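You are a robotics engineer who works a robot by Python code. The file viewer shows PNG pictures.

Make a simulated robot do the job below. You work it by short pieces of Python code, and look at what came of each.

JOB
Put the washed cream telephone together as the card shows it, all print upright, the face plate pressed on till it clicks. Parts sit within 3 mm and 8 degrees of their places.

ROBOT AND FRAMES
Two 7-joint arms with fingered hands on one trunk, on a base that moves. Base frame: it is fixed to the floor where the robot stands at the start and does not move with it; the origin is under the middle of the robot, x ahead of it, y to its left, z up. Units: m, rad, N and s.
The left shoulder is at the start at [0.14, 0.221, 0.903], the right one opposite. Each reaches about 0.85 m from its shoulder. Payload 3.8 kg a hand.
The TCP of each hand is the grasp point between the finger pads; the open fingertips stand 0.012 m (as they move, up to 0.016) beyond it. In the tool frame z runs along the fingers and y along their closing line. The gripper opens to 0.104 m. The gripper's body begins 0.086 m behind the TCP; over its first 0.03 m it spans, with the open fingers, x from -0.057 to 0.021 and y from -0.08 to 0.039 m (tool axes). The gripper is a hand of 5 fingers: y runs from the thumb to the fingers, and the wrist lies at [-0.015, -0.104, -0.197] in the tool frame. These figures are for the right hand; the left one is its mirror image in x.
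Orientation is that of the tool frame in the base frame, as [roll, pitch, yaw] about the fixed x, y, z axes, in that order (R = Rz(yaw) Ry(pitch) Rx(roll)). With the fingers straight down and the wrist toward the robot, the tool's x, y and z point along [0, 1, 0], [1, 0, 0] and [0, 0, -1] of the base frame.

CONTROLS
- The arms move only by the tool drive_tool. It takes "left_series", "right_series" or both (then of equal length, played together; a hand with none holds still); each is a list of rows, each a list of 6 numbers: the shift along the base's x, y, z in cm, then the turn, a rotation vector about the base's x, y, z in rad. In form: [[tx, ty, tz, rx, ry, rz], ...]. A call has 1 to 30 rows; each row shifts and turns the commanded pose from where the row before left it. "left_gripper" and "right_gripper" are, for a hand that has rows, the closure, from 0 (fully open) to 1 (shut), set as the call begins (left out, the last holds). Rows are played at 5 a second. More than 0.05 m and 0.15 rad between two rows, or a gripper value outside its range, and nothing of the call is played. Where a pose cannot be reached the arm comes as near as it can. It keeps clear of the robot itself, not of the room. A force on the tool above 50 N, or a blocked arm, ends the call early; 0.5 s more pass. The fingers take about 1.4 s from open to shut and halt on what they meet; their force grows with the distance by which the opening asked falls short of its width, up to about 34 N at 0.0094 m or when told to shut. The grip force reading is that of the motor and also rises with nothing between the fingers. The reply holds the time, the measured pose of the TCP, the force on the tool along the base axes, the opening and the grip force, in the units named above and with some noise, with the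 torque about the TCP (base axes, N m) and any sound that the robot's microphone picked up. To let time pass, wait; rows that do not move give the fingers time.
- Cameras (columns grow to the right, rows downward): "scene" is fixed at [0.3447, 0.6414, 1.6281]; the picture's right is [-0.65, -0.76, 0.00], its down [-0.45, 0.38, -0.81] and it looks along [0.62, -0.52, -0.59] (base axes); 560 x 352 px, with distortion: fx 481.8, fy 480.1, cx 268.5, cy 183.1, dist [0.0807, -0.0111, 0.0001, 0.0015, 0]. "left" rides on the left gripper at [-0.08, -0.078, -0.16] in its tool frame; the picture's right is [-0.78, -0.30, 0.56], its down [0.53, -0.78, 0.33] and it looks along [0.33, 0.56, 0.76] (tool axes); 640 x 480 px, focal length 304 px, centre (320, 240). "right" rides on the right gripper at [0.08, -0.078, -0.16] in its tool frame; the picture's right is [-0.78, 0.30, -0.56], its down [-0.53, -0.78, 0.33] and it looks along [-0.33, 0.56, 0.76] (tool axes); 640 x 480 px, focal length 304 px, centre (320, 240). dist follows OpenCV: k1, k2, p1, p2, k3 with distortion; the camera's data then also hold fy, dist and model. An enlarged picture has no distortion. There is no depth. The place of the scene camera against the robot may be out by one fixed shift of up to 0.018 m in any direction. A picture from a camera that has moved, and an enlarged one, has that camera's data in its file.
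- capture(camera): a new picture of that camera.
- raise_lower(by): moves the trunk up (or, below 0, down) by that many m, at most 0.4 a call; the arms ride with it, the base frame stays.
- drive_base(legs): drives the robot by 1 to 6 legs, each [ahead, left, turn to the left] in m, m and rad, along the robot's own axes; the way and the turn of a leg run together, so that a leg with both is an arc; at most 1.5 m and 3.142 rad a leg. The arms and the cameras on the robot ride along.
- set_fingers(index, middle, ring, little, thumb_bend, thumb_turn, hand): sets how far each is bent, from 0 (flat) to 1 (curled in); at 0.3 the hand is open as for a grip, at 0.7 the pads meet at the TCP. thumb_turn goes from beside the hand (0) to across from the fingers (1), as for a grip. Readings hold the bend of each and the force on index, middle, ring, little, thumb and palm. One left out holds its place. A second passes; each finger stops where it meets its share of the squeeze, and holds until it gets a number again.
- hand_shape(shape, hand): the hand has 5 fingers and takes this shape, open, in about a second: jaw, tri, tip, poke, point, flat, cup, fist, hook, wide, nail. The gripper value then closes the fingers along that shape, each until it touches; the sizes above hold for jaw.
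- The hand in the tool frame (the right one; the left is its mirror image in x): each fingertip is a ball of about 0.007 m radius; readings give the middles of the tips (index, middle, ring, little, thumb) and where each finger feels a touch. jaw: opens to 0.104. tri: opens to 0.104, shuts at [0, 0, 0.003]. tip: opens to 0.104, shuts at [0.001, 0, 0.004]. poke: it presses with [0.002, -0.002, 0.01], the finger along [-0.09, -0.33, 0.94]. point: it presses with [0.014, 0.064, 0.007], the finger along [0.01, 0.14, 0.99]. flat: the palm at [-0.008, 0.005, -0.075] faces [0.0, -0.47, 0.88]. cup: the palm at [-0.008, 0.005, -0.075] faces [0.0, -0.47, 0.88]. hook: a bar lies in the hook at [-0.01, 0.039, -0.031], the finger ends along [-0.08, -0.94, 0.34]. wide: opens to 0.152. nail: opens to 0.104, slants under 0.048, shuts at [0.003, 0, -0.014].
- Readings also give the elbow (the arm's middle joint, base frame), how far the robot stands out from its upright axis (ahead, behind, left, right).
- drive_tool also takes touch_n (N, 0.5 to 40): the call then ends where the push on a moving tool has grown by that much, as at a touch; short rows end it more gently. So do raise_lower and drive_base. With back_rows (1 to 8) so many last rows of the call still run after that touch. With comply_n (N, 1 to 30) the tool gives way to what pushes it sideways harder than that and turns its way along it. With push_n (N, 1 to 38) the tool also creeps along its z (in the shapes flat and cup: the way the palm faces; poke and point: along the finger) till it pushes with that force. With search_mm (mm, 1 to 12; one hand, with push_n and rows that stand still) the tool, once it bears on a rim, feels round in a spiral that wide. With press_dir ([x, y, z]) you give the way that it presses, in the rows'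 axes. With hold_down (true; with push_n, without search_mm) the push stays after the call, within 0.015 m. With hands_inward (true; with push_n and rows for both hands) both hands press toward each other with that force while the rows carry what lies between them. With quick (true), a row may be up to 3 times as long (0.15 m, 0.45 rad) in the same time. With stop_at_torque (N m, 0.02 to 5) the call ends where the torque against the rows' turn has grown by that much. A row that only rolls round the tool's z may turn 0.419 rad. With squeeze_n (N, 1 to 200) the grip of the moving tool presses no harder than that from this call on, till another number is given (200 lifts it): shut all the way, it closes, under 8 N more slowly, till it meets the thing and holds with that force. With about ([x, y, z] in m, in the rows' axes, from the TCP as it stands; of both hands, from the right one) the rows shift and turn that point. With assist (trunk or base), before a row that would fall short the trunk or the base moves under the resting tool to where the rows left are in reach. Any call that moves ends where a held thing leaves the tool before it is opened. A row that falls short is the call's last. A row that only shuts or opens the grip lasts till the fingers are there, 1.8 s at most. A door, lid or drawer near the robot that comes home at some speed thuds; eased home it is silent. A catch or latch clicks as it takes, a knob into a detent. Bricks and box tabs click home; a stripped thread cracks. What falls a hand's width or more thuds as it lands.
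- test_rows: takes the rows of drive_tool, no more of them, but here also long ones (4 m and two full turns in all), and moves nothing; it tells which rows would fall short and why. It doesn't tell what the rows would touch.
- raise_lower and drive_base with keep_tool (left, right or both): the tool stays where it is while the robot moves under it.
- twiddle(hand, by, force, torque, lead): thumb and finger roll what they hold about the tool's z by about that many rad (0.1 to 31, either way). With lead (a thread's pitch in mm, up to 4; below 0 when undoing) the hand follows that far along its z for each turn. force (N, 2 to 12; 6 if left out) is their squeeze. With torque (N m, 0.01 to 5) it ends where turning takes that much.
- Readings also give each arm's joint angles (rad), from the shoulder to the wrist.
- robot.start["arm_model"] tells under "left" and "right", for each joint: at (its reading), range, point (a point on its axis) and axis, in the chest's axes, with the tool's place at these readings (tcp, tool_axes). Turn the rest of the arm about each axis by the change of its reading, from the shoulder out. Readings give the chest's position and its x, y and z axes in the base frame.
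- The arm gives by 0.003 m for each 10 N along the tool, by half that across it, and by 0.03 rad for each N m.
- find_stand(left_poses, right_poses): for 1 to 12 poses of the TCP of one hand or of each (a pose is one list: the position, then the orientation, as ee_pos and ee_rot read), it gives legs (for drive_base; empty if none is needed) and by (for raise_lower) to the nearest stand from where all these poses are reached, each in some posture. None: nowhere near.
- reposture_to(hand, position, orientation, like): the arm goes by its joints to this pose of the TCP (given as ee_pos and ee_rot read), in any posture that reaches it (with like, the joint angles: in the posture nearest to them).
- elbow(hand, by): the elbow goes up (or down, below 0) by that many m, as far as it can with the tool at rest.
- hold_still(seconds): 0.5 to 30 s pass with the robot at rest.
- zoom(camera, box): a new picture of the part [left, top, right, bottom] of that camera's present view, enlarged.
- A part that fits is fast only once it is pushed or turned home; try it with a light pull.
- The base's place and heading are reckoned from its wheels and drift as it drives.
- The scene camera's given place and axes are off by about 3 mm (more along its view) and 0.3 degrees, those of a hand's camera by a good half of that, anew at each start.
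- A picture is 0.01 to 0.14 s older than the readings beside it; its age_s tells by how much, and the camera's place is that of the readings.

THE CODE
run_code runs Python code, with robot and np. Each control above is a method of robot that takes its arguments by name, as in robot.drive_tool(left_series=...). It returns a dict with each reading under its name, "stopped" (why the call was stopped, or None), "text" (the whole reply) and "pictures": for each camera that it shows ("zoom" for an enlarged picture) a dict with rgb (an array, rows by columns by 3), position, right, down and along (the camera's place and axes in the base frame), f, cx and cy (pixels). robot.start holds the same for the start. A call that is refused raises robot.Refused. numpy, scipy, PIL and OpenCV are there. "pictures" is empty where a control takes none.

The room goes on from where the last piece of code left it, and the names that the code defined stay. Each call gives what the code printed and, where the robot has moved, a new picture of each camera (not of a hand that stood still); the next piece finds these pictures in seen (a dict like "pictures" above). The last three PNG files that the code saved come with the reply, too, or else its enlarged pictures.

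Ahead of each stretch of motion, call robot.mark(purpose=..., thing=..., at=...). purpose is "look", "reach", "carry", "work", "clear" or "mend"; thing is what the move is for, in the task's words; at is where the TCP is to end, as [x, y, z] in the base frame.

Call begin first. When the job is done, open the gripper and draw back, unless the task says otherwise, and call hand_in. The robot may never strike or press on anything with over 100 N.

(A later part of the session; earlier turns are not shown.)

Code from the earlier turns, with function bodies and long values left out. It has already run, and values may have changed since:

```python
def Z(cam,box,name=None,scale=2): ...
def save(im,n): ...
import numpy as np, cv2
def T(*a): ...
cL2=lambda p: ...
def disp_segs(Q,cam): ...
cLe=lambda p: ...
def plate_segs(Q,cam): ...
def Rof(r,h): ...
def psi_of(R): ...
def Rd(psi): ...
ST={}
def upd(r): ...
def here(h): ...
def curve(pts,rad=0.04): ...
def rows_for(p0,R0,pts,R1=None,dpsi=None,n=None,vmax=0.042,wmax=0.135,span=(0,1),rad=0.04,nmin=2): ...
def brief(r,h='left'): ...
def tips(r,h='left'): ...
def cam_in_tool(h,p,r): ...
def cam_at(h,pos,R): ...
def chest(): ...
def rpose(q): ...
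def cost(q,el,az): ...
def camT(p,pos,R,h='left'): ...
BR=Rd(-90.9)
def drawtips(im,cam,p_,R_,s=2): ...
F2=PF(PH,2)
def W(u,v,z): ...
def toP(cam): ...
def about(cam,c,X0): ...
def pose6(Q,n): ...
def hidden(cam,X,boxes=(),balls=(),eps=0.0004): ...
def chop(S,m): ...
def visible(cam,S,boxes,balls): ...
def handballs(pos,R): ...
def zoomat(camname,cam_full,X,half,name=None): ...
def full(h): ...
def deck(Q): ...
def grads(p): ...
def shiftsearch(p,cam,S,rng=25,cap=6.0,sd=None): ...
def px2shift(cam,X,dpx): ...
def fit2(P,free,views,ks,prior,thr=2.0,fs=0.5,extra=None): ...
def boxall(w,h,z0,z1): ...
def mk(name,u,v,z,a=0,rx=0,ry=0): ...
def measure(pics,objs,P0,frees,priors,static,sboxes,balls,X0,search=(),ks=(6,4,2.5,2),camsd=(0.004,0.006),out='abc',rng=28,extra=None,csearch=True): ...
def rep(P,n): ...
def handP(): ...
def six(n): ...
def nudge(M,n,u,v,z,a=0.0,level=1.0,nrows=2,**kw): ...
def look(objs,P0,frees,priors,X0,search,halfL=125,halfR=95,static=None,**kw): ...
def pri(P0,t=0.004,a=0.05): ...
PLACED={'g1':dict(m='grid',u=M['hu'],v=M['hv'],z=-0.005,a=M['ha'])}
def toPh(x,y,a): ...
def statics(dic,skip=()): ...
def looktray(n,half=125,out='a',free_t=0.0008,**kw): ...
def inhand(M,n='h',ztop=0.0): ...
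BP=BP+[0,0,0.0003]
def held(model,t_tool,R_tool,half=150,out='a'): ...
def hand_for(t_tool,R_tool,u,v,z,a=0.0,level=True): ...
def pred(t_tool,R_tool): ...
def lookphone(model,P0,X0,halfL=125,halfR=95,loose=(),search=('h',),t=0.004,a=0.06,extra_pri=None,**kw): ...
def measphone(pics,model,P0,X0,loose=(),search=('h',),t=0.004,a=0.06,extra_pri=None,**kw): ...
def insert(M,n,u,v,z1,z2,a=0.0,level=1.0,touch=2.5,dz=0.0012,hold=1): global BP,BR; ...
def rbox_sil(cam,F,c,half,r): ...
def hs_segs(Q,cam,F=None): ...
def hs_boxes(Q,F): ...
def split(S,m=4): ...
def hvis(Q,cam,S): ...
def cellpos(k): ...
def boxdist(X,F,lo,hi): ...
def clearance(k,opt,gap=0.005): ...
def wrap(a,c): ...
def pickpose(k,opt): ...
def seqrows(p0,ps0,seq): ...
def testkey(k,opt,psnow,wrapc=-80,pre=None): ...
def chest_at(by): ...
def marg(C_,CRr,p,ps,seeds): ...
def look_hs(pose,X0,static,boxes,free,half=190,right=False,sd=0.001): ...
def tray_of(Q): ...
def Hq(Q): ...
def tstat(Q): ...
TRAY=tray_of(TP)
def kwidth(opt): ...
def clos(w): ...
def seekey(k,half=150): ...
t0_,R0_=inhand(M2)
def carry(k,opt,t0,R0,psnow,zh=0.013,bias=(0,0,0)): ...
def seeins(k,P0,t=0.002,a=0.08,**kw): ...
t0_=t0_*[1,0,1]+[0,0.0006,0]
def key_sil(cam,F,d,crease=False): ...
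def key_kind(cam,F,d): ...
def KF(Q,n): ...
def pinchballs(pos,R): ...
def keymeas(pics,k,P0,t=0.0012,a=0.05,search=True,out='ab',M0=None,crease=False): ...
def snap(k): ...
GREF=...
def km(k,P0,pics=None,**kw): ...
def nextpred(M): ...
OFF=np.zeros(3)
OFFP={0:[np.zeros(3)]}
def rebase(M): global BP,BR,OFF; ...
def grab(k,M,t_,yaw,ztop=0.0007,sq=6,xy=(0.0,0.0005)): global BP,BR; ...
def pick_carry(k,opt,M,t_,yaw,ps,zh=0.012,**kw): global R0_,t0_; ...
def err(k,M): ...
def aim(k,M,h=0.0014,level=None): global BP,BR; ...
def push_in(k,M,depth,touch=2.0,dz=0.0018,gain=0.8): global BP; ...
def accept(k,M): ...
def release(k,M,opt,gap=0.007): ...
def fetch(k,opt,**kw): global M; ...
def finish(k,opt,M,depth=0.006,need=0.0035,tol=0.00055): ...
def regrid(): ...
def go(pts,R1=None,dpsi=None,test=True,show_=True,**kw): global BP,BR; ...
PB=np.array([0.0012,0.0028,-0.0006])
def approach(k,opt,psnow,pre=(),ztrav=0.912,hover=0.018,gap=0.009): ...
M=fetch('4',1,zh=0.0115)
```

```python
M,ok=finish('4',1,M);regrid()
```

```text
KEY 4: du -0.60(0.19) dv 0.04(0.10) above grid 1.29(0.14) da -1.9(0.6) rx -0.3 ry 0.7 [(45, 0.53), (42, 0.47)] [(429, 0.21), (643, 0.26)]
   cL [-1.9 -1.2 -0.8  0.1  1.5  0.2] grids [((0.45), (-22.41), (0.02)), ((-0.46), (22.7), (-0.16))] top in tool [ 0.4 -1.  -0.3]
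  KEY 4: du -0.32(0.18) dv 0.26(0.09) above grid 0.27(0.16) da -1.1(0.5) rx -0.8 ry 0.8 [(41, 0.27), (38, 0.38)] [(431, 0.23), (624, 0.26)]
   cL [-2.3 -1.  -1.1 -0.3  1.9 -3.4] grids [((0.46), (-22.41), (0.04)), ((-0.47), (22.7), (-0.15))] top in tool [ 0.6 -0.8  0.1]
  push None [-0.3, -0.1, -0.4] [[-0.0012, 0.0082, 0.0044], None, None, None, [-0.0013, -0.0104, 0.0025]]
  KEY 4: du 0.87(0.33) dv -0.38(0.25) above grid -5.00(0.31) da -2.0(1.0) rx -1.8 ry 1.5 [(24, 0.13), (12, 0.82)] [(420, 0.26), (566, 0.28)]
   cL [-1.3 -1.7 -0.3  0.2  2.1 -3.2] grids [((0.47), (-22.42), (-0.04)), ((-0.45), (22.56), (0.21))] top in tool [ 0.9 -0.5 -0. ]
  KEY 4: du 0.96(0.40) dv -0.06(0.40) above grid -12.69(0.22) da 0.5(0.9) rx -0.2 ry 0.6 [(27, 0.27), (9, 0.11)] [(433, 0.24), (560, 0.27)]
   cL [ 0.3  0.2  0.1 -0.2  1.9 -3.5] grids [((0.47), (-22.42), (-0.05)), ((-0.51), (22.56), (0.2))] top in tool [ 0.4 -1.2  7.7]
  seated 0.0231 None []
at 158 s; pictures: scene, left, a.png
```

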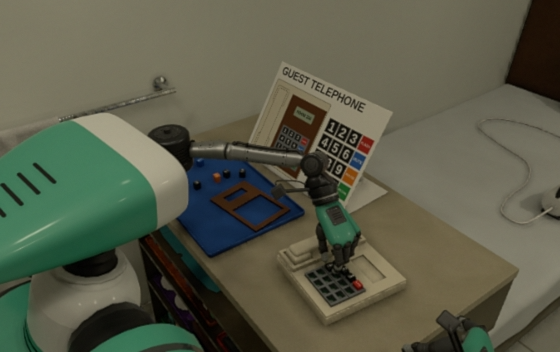

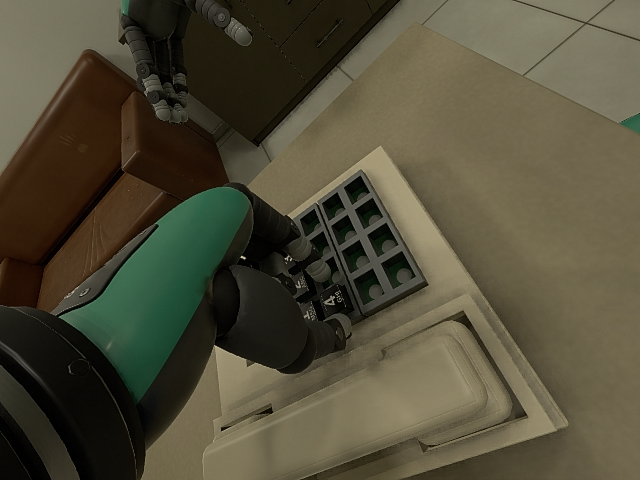

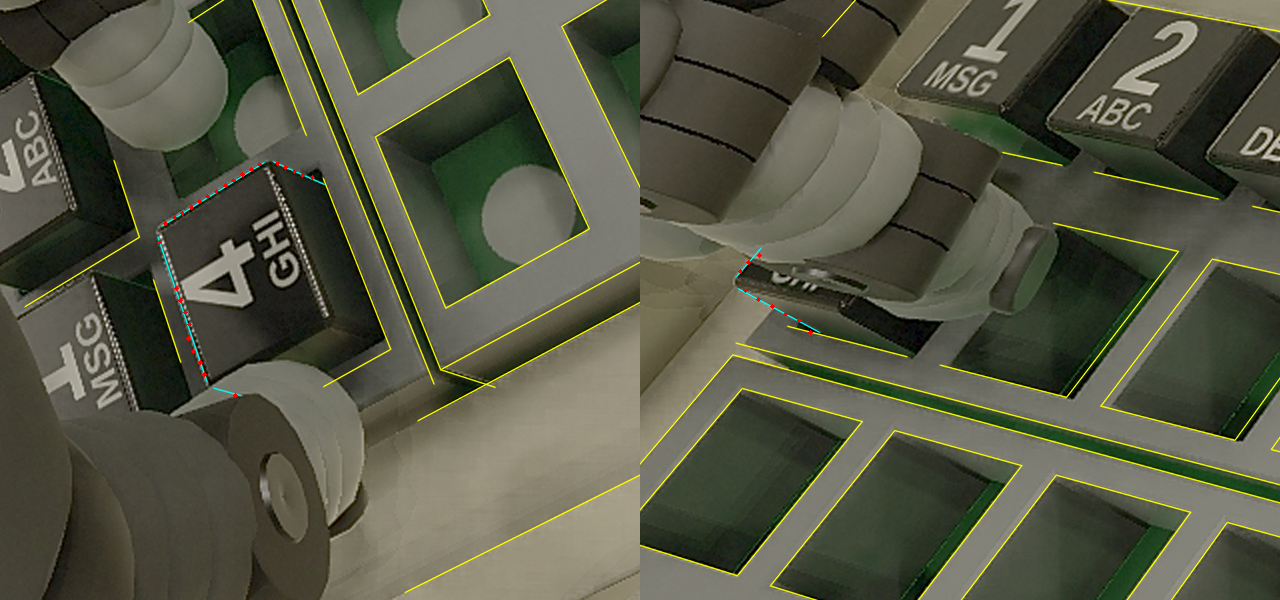

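```python
import inspect
print(list(TRAY.keys()),list(PLACED.keys()))
print(clearance('7',1),testkey('7',1,wrap(psi_of(BR),-100)))
print(BP,psi_of(BR))
import re
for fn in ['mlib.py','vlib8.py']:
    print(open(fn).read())
```

```text
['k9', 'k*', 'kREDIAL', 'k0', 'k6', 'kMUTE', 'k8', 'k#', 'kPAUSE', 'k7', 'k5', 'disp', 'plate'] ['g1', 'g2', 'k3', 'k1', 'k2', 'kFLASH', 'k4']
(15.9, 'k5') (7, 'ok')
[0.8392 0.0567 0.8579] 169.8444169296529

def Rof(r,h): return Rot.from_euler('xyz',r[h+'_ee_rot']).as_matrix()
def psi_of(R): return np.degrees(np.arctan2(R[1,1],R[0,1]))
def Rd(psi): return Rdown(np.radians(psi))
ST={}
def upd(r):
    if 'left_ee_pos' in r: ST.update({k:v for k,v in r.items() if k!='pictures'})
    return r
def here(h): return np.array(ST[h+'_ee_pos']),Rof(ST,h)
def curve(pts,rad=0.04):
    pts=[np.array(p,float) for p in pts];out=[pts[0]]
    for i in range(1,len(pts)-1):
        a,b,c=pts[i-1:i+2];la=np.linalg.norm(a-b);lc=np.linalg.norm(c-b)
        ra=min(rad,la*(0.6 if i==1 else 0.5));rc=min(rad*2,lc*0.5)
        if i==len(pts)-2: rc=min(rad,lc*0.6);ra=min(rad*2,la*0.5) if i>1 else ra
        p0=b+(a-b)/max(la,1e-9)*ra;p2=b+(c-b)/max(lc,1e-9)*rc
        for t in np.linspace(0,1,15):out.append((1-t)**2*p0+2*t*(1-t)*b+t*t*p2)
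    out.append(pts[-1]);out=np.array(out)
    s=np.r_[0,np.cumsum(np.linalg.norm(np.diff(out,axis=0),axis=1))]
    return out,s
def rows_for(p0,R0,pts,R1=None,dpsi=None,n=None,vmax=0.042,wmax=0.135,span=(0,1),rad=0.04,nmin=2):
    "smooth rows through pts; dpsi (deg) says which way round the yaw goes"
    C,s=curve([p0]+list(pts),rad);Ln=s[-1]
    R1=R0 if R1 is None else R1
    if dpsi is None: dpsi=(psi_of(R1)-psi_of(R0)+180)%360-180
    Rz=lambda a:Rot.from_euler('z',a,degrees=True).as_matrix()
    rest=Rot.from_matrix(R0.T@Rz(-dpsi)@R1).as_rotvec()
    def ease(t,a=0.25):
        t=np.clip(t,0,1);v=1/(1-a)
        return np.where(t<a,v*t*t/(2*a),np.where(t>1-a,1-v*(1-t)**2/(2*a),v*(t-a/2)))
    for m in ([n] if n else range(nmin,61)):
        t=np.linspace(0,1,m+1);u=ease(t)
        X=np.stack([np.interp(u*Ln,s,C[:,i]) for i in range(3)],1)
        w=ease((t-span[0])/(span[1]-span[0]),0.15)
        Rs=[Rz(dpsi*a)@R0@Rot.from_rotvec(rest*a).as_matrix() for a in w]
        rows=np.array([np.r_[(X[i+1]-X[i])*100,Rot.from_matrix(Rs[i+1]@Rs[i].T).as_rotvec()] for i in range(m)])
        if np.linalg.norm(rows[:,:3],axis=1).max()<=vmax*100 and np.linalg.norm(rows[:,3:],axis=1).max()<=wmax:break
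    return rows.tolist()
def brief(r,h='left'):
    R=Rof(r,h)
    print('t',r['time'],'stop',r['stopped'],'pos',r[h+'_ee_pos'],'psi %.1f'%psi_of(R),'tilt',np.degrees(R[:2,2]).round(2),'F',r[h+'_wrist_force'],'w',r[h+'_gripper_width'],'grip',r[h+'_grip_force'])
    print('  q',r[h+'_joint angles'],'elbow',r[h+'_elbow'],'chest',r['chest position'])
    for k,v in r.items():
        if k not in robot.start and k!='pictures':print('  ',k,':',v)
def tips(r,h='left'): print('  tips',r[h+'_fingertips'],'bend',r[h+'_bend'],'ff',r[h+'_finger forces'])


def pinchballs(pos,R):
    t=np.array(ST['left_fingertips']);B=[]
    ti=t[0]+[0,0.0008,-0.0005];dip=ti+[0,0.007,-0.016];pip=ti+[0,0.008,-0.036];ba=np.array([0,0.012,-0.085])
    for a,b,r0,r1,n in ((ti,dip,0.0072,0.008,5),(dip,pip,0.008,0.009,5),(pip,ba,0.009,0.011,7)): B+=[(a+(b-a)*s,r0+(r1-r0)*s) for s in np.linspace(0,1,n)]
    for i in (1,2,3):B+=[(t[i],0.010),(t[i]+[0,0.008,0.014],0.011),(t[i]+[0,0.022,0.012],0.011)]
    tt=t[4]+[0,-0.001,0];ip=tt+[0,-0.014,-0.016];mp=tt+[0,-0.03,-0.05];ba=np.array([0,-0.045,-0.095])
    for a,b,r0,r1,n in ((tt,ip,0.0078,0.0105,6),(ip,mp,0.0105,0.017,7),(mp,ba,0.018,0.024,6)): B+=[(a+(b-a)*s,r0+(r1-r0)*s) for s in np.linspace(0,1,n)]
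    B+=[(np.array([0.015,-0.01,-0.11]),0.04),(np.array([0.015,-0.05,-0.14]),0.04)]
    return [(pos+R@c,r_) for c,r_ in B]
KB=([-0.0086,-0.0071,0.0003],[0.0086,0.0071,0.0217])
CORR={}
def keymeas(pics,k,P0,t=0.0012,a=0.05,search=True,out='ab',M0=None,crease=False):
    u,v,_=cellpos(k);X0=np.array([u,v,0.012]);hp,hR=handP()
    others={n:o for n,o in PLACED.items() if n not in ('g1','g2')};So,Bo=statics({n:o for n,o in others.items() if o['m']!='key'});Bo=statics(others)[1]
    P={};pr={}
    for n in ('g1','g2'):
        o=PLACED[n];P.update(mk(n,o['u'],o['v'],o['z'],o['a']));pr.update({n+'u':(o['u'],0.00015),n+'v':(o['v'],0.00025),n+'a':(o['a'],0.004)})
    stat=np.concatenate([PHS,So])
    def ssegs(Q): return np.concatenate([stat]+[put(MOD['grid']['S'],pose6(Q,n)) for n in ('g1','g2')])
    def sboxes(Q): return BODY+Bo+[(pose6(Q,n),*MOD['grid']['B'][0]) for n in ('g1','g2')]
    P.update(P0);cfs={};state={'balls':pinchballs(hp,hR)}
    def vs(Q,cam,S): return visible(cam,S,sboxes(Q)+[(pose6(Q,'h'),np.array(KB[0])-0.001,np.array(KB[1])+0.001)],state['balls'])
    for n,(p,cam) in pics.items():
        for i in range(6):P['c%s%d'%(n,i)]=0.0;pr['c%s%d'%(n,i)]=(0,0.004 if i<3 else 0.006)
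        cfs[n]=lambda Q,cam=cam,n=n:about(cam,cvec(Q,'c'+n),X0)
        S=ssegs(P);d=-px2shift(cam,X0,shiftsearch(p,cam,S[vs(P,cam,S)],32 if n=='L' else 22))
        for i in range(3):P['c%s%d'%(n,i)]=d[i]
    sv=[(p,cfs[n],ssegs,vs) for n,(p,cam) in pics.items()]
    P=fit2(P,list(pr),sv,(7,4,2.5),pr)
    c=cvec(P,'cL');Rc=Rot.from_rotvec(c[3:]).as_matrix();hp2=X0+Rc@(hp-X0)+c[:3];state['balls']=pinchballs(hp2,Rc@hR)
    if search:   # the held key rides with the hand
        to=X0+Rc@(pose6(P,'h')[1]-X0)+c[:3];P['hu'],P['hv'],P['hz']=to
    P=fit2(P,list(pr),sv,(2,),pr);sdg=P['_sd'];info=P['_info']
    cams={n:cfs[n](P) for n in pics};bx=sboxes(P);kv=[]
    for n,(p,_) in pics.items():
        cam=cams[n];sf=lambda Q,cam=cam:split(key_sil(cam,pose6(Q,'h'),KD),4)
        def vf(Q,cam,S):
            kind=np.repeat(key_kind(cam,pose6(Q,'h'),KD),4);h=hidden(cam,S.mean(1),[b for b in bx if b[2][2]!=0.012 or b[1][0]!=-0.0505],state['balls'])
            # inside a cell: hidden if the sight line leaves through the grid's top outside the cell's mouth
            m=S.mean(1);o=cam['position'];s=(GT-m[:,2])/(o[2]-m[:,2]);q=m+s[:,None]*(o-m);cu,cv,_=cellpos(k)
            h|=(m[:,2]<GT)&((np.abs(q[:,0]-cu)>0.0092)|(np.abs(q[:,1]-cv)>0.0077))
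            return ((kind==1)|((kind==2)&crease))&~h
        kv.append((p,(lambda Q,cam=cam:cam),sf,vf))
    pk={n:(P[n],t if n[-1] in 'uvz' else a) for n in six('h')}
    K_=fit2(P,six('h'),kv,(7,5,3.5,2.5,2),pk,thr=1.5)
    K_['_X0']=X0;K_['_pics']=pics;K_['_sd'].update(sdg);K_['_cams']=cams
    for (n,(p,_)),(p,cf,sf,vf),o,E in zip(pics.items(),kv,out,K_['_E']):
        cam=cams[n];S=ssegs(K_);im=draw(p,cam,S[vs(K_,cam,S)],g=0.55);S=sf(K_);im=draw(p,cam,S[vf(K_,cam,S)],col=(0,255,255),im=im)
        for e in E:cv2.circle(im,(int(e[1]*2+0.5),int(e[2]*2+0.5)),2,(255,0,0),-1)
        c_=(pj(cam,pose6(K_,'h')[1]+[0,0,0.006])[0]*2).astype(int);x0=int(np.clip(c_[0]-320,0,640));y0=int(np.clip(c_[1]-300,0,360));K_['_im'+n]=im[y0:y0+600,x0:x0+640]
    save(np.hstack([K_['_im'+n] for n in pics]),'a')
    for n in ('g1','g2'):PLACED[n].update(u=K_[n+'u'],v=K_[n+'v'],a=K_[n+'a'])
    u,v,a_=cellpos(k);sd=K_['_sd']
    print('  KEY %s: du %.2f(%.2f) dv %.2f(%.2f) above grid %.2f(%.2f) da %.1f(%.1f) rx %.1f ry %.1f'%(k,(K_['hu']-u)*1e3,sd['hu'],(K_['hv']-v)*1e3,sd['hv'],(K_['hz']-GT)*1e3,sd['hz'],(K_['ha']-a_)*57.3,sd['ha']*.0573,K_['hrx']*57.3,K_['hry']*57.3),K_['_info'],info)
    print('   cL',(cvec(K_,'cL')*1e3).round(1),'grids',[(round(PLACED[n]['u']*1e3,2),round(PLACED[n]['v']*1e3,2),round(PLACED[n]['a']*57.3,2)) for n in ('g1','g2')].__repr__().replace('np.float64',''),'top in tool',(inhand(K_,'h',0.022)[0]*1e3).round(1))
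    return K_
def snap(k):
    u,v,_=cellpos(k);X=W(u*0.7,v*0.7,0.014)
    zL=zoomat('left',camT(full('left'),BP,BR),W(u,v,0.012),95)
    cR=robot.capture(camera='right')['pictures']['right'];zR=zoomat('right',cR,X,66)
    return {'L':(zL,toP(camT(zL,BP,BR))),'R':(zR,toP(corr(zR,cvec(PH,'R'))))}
at 158 s; pictures: scene
```

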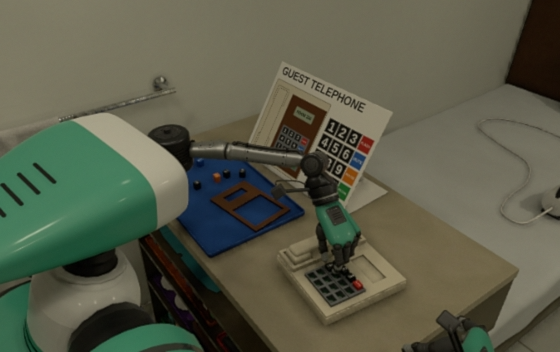

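```python
M=fetch('7',1,zh=0.0115)
```

```text
rows 35 t 166.2 None [1.3131, 0.0019, 0.8435] psi 6.5 q [2.1, 1.023, -1.897, 1.433, 1.173, -1.841, 2.128] elbow z 1.0676 {}
key top in tool [ 0.85 -1.05 16.63] yaw 0.41 vs map -0.04 -0.13 -0.60 cL [-0.1  3.1 -2.  -4.1  2.6 -3.3] [(287, 0.4)]
before closing [-1.19  0.58  1.4 ] [ 0.3 -1.2  0.7 -5.9  5.1  2. ]
  grip 0.0147 6.4 [[-0.0006, 0.0115, 0.0035], None, None, None, [0.0, -0.0075, 0.0029]]
rows 35 t 176.6 None [0.8442, 0.077, 0.866] psi 169.7 q [1.915, 0.539, -1.571, 1.497, 2.056, -1.117, -0.778] elbow z 1.0517 {}
  bias [-1.  -2.2  1.3] [[-0.0002, 0.011, 0.0029], None, None, None, [0.0001, -0.0068, 0.0029]]
  KEY 7: du -0.37(0.23) dv 1.97(0.09) above grid 5.32(0.15) da -0.3(0.8) rx 2.6 ry 0.0 [(49, 0.73), (33, 0.65)] [(385, 0.2), (639, 0.31)]
   cL [-1.5 -1.3  1.9  2.1  2.2 -2.2] grids [((0.43), (-22.53), (-0.06)), ((-0.48), (22.47), (0.19))] top in tool [-1.2  0.9  1.5]
at 177 s; pictures: scene, left, b.png, a.png
```

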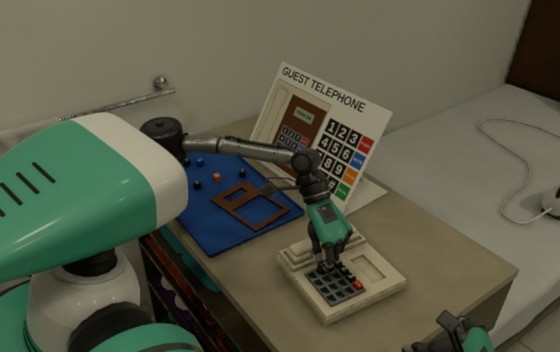

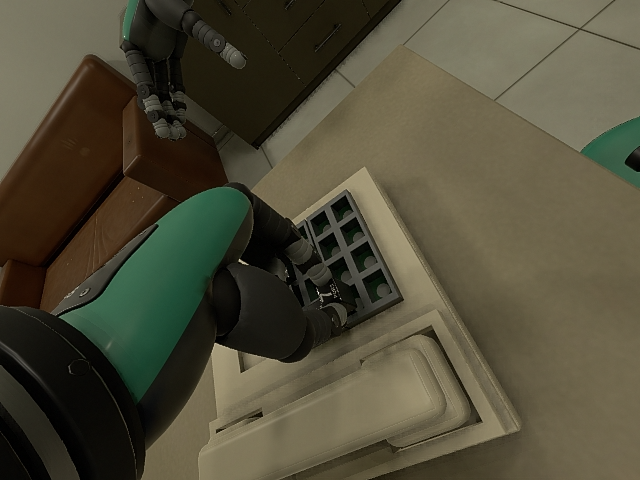

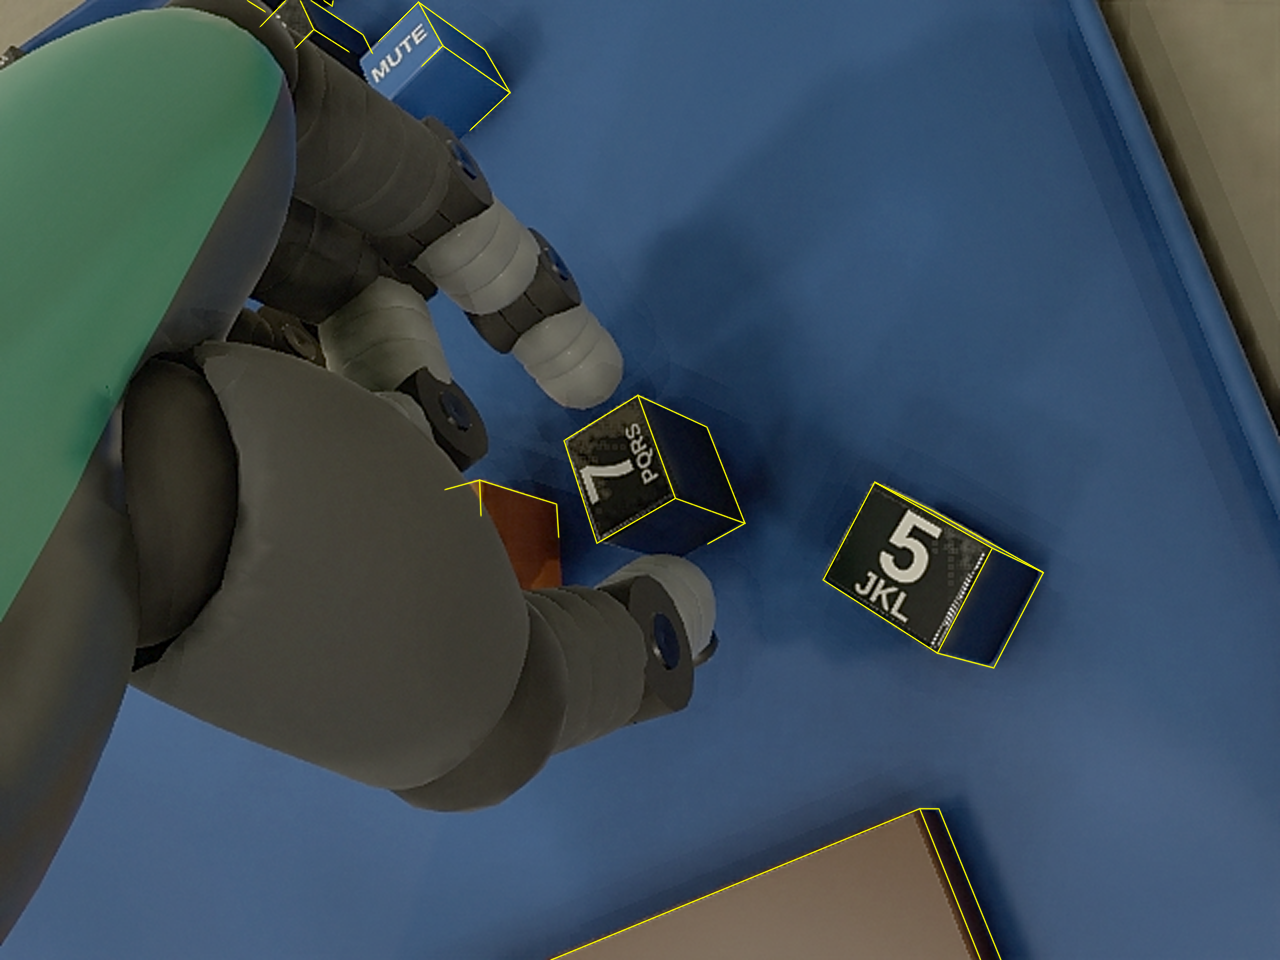

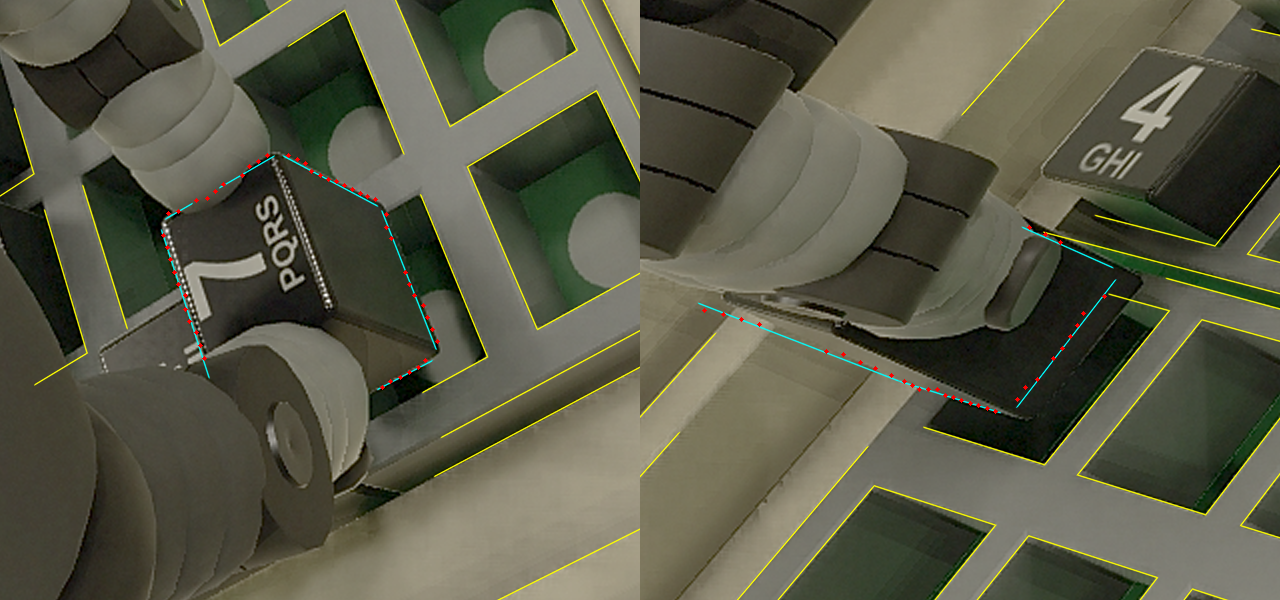

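```python
pics=M['_pics']
best=[]
for du,dv,dz,rx in [(0,0,-0.002,0),(0.002,0,-0.002,0),(0.002,-0.001,-0.001,0),(0.001,-0.001,-0.003,0),(0.002,0,0,0)]:
    P0={n:M[n] for n in six('h')};P0['hu']+=du;P0['hv']+=dv;P0['hz']+=dz;P0['hrx']=rx;P0['hry']=0
    M2=km('7',P0,pics=pics,search=False,t=0.002,a=0.08);best.append(M2)
save(np.hstack([best[1]['_imL'],best[1]['_imR']]),'a')
save(cv2.resize(np.clip(pics['R'][0]['rgb'].astype(float)*2.2,0,255).astype(np.uint8),None,fx=2,fy=2,interpolation=cv2.INTER_CUBIC),'b')
print(pred(t0_,R0_))
```

```text
KEY 7: du 0.28(0.27) dv 2.07(0.08) above grid 3.39(0.14) da 0.3(0.5) rx -0.1 ry 1.8 [(41, 0.44), (44, 0.25)] [(383, 0.2), (638, 0.31)]
   cL [-1.5 -1.3  1.9  1.9  2.3 -2.2] grids [((0.43), (-22.53), (-0.06)), ((-0.48), (22.47), (0.18))] top in tool [-0.1  2.2  3.4]
  KEY 7: du 0.33(0.25) dv 2.09(0.08) above grid 3.39(0.12) da 0.5(0.5) rx 0.1 ry 1.6 [(43, 0.39), (45, 0.22)] [(383, 0.2), (637, 0.3)]
   cL [-1.5 -1.3  1.9  2.   2.3 -2.2] grids [((0.43), (-22.53), (-0.06)), ((-0.48), (22.47), (0.18))] top in tool [-0.2  2.2  3.4]
  KEY 7: du 0.32(0.24) dv 2.07(0.08) above grid 3.40(0.12) da 0.4(0.5) rx -0.1 ry 1.6 [(45, 0.41), (44, 0.22)] [(383, 0.2), (641, 0.31)]
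   cL [-1.5 -1.3  1.9  2.   2.2 -2.1] grids [((0.43), (-22.53), (-0.05)), ((-0.47), (22.47), (0.19))] top in tool [-0.1  2.2  3.4]
  KEY 7: du 0.31(0.25) dv 2.08(0.08) above grid 3.38(0.12) da 0.5(0.5) rx 0.1 ry 1.6 [(44, 0.41), (45, 0.17)] [(383, 0.2), (641, 0.31)]
   cL [-1.5 -1.3  1.9  2.   2.2 -2.1] grids [((0.43), (-22.53), (-0.05)), ((-0.47), (22.47), (0.19))] top in tool [-0.2  2.2  3.4]
  KEY 7: du 0.33(0.25) dv 2.09(0.08) above grid 3.39(0.12) da 0.5(0.5) rx 0.1 ry 1.6 [(43, 0.42), (45, 0.17)] [(381, 0.2), (633, 0.3)]
   cL [-1.5 -1.3  1.9  1.9  2.3 -2.1] grids [((0.43), (-22.53), (-0.06)), ((-0.48), (22.47), (0.18))] top in tool [-0.2  2.2  3.4]
{'hu': np.float64(-0.034484982909817996), 'hv': np.float64(-0.009231589325938549), 'hz': np.float64(0.010179224456886522), 'ha': np.float64(-0.0009843161173945588), 'hrx': np.float64(-0.004167146098462561), 'hry': np.float64(0.006550717070259671)}
at 177 s; pictures: a.png, b.png
```

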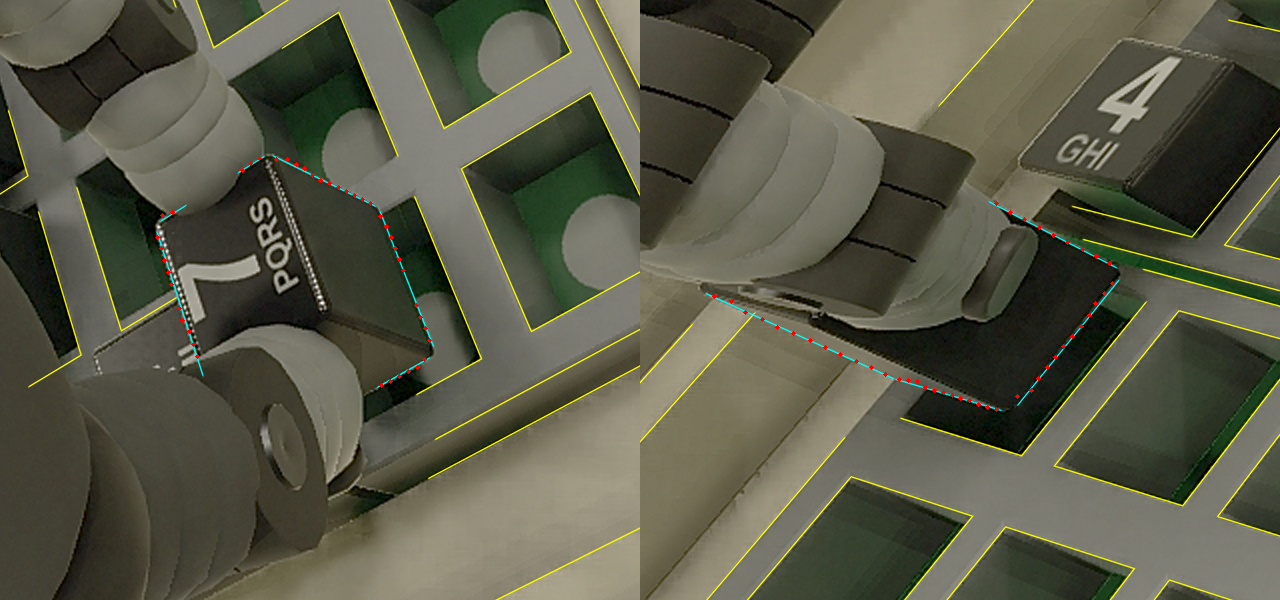

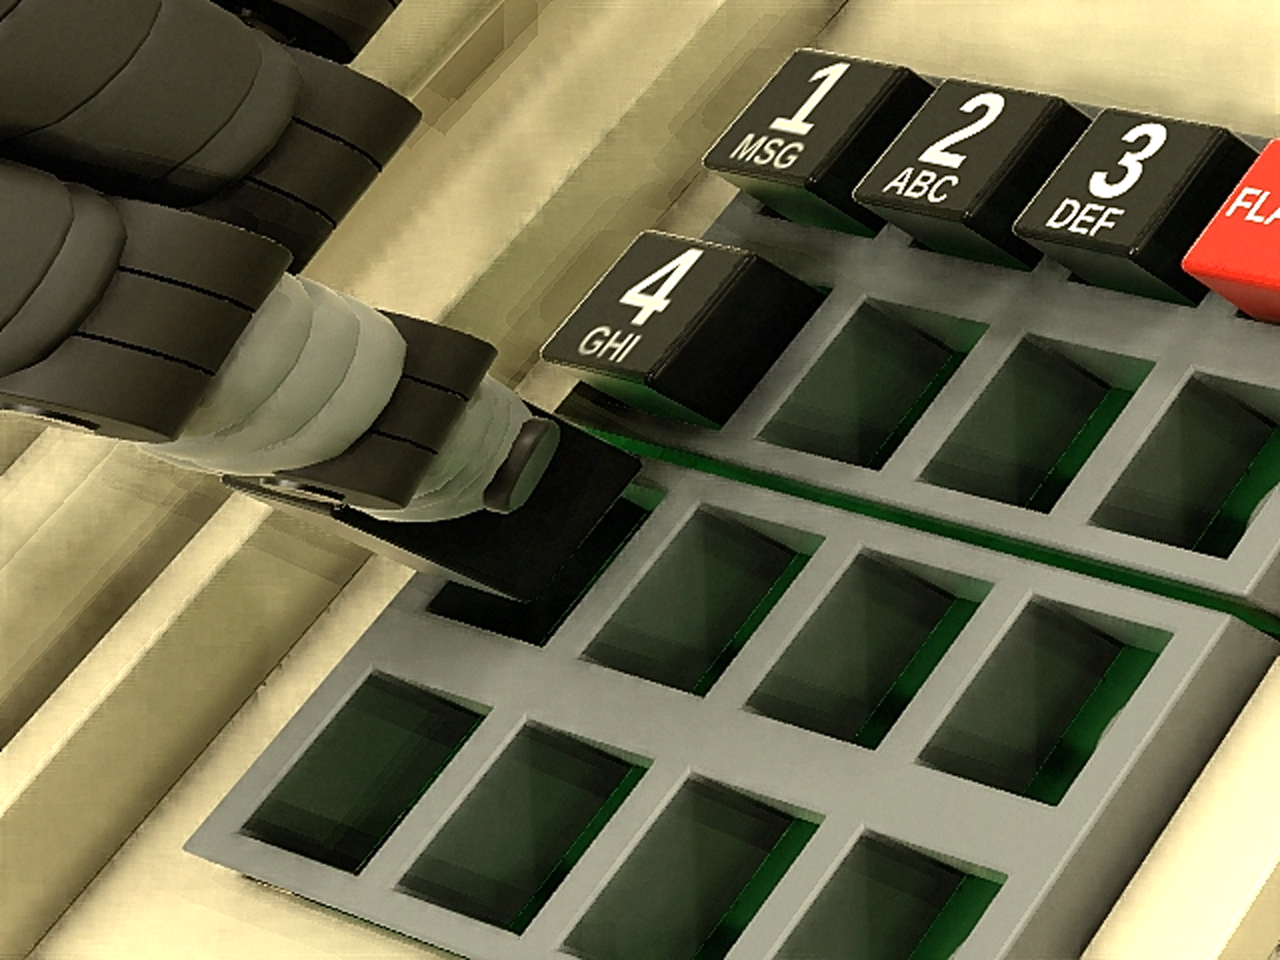

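```python
km0=km
def kscore(M): return sum(n*(1-min(r or 9,1.2)/1.3) for n,r in M['_info'])
def km(k,P0,pics=None,**kw):
    M=km0(k,P0,pics=pics,**kw)
    if max((r or 9) for n,r in M['_info'])<0.5 or kw.get('search',True) is False and 'force' not in kw: return M
    C=[M]
    import io,contextlib
    for dz in (-0.002,0.002,-0.001):
        P1={n:M[n] for n in six('h')};P1['hz']+=dz;P1['hrx']=P0['hrx'];P1['hry']=P0['hry']
        with contextlib.redirect_stdout(io.StringIO()) as f: C.append(km0(k,P1,pics=M['_pics'],search=False,t=0.002,a=0.06))
        C[-1]['_txt']=f.getvalue()
    b=max(C,key=kscore)
    if b is not M and kscore(b)>kscore(M)*1.12: print(' refit:\n'+b['_txt'],end='')
    else: b=M
    save(np.hstack([b['_imL'],b['_imR']]),'a')
    return b
M=best[1]
OFFP[1][-1]=OFFP[1][-1]
M,ok=finish('7',1,M);regrid();print(ok)
```

```text
KEY 7: du -0.05(0.17) dv 0.35(0.08) above grid 1.47(0.11) da 0.4(0.5) rx 0.1 ry 1.8 [(40, 0.32), (44, 0.22)] [(367, 0.19), (631, 0.3)]
   cL [-1.5 -0.9  1.8  2.2  2.8 -2.5] grids [((0.44), (-22.52), (-0.06)), ((-0.5), (22.47), (0.18))] top in tool [-0.2  2.2  3.4]
  push None [-0.8, 0.2, -0.6] [[-0.0003, 0.0109, 0.0048], None, None, None, [0.0008, -0.0065, 0.003]]
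  KEY 7: du 0.56(0.41) dv 0.40(0.14) above grid -6.23(0.39) da -3.3(0.6) rx 1.1 ry 2.2 [(23, 0.86), (20, 0.31)] [(322, 0.27), (627, 0.31)]
   cL [-1.1 -1.3  1.9  1.3  3.8 -1.6] grids [((0.5), (-22.55), (0.03)), ((-0.51), (22.53), (0.16))] top in tool [0.  2.6 3.7]
 refit:
  KEY 7: du 0.76(0.48) dv 0.35(0.14) above grid -6.94(0.43) da -3.7(0.6) rx 0.5 ry 1.5 [(19, 0.21), (19, 0.11)] [(323, 0.26), (615, 0.31)]
   cL [-1.1 -1.3  1.9  1.4  3.7 -1.8] grids [((0.51), (-22.55), (0.02)), ((-0.52), (22.53), (0.15))] top in tool [0.2 2.5 4.4]
  KEY 7: du 0.15(0.42) dv -0.31(0.34) above grid -12.17(0.33) da -0.3(0.8) rx -0.2 ry 0.2 [(32, 0.33), (8, 0.37)] [(319, 0.28), (653, 0.32)]
   cL [-0.2  0.1 -0.7  0.1  4.9 -0.2] grids [((0.42), (-22.5), (0.17)), ((-0.2), (22.58), (0.31))] top in tool [-0.2  1.5  9. ]
  seated 0.0244 None []
True
at 181 s; pictures: scene, left, a.png
```

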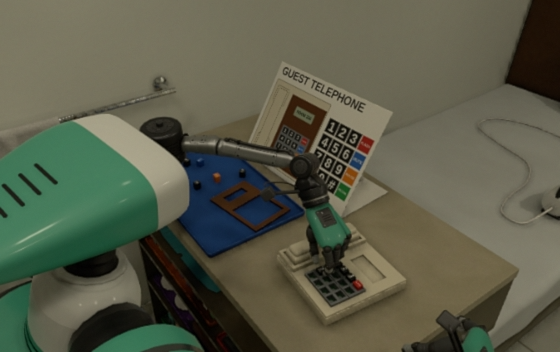

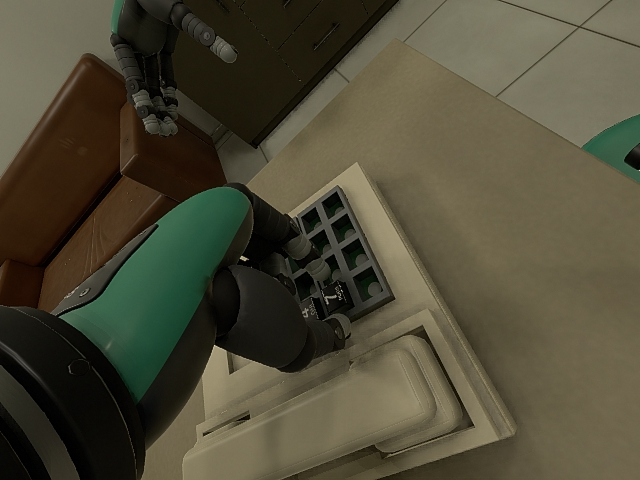

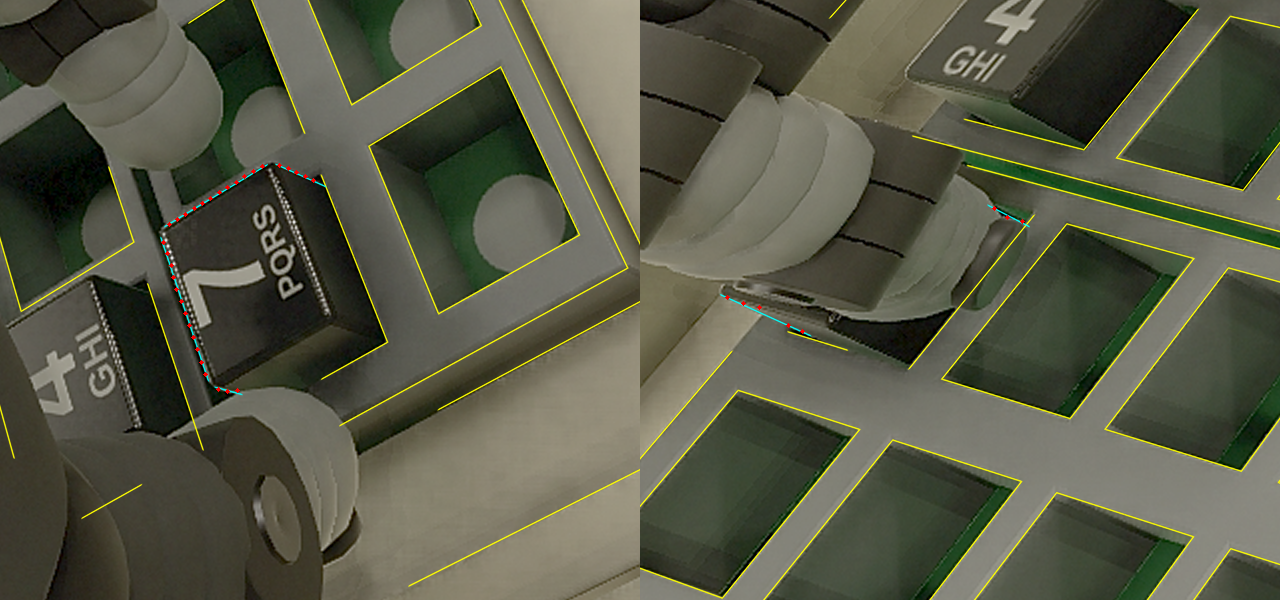

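```python
print(clearance('9',0),testkey('9',0,wrap(psi_of(BR),-100)),OFFP)
M=fetch('9',0,zh=0.0115)
```

```text
(18.4, 'disp') (-157, 'ok') {0: [array([0., 0., 0.]), array([-0.0001,  0.0017,  0.0012]), array([0.001 , 0.0022, 0.    ])], 2: [array([-0.0003,  0.0008, -0.0007])], 1: [array([-0.0004,  0.0013,  0.0008]), array([-0.0008,  0.0022,  0.0014])]}
rows 22 t 185.3 None [1.4873, 0.1626, 0.8422] psi -157.6 q [1.77, 1.655, -1.457, 1.066, 2.21, -1.642, -1.623] elbow z 1.0336 {}
key top in tool [ 2.57  2.49 18.15] yaw -1.57 vs map -0.04 -0.02 1.45 cL [ 0.5 -0.7 -0.5  0.5 -0.5 -2.1] [(148, 0.49)]
t 186.9 stop stopped in row 4 (left hand): the force on the tool changed by as much as was asked; the commanded pose now lies on the row's line, as far along as the tool got pos [1.4877, 0.159, 0.8277] psi -156.5 tilt [0.19 0.08] F [0.0, -0.1, 0.7] w 0.0242 grip 0.0
  q [1.742, 1.648, -1.482, 1.063, 2.234, -1.595, -1.634] elbow [1.4132, 0.4662, 1.0304] chest [0.9064, 0.5658, 1.0415]
   left_touch : [None, None, None, None, [-0.0022, -0.0233, 0.0117]]
   left joints allow a turn about the tool's z of : [0.698, -3.316]
   the left wrist leant on something, up to 5 N : 
   stopped in row 4 (left hand) : the force on the tool changed by as much as was asked; the commanded pose now lies on the row's line, as far along as the tool got
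at 187 s; pictures: scene, left, a.png
```

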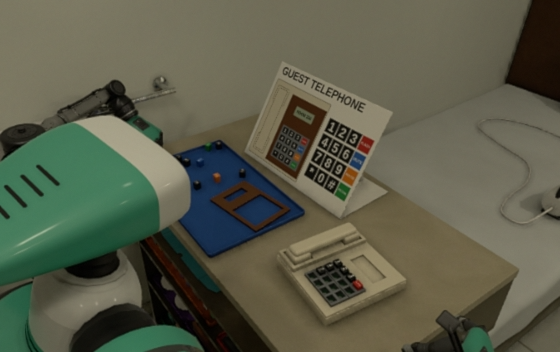

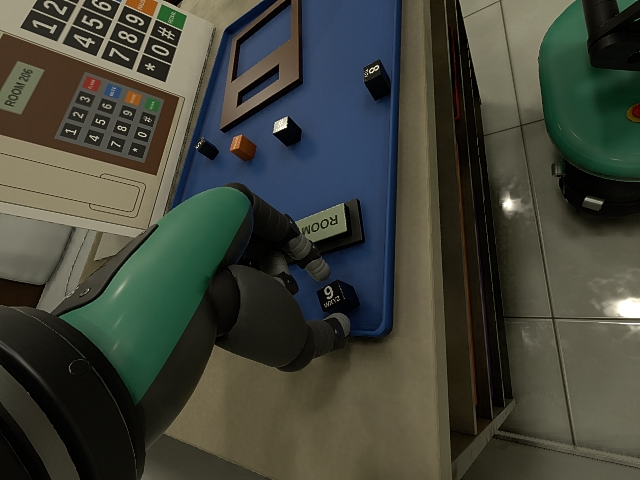

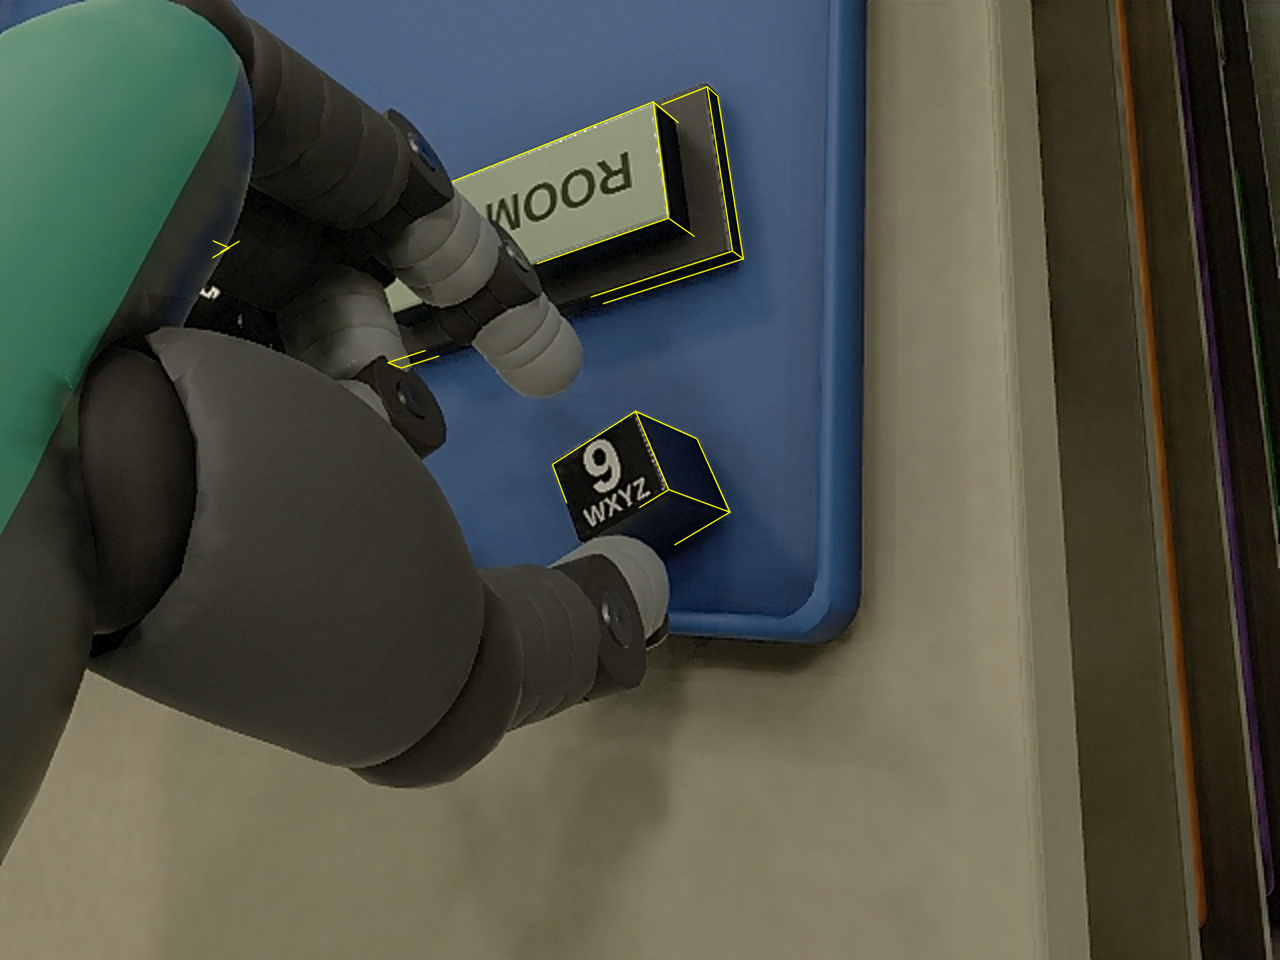

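```python
print(ST['text'])
z=Z('scene',[20,50,220,176],'a')
r=robot.capture(camera='right');save(r['pictures']['right']['rgb'],'b')
```

```text
time: 186.9
left_ee_pos: [1.4877, 0.159, 0.8277]
left_ee_rot: [-3.138, 0.0, -1.16]
left_wrist_force: [0.0, -0.1, 0.7]
left_ft_torque: [0.03, -0.02, 0.02]
left_gripper_width: 0.0242
left_grip_force: 0.0
left_shape: tip
left_bend: [0.6, 0.93, 0.95, 0.96, 0.61, 1.0]
left_finger forces: [0.0, 0.0, 0.1, 0.0, 0.8, 0.0]
left_fingertips: [[-0.0003, 0.0199, 0.0036], [0.008, -0.0035, -0.0466], [0.0248, -0.0069, -0.0549], [0.0364, -0.008, -0.0629], [-0.0003, -0.0201, 0.0029]]
left_touch: [-, -, -, -, [-0.0022, -0.0233, 0.0117]]
left_joint angles: [1.742, 1.648, -1.482, 1.063, 2.234, -1.595, -1.634]
left_elbow: [1.4132, 0.4662, 1.0304]
right_ee_pos: [0.5725, 0.0756, 0.9005]
right_ee_rot: [3.107, -0.864, -0.182]
right_wrist_force: [0.9, -0.4, -0.8]
right_ft_torque: [-0.01, -0.01, 0.0]
right_gripper_width: 0.1039
right_grip_force: 0.1
right_shape: jaw
right_bend: [0.3, 0.3, 0.3, 0.3, 0.3, 0.97]
right_finger forces: [0.0, 0.0, 0.1, 0.0, 0.0, 0.0]
right_fingertips: [[0.0063, 0.0572, 0.0027], [-0.0115, 0.0586, 0.0043], [-0.0278, 0.0589, -0.0006], [-0.0432, 0.0571, -0.0186], [-0.0005, -0.0584, 0.0018]]
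right_joint angles: [1.477, 1.515, -1.216, 1.869, -1.079, 0.595, -2.679]
right_elbow: [0.3892, 0.539, 1.0211]
left joints allow a turn about the tool's z of: [0.698, -3.316]
the left wrist leant on something, up to 5 N
trunk travel left (down, up): [-0.123, 0.333]
robot x, y, heading: [0.9113, 0.6177, -1.678]
stands out: [0.65, 0.391, 0.783, 0.573]
chest position: [0.9064, 0.5658, 1.0415]
chest axes: [[-0.1054, -0.9527, -0.2851], [0.9939, -0.1101, 0.0002], [-0.0316, -0.2834, 0.9585]]
stopped in row 4 (left hand): the force on the tool changed by as much as was asked; the commanded pose now lies on the row's line, as far along as the tool got
at 187 s; pictures: a.png, b.png
```

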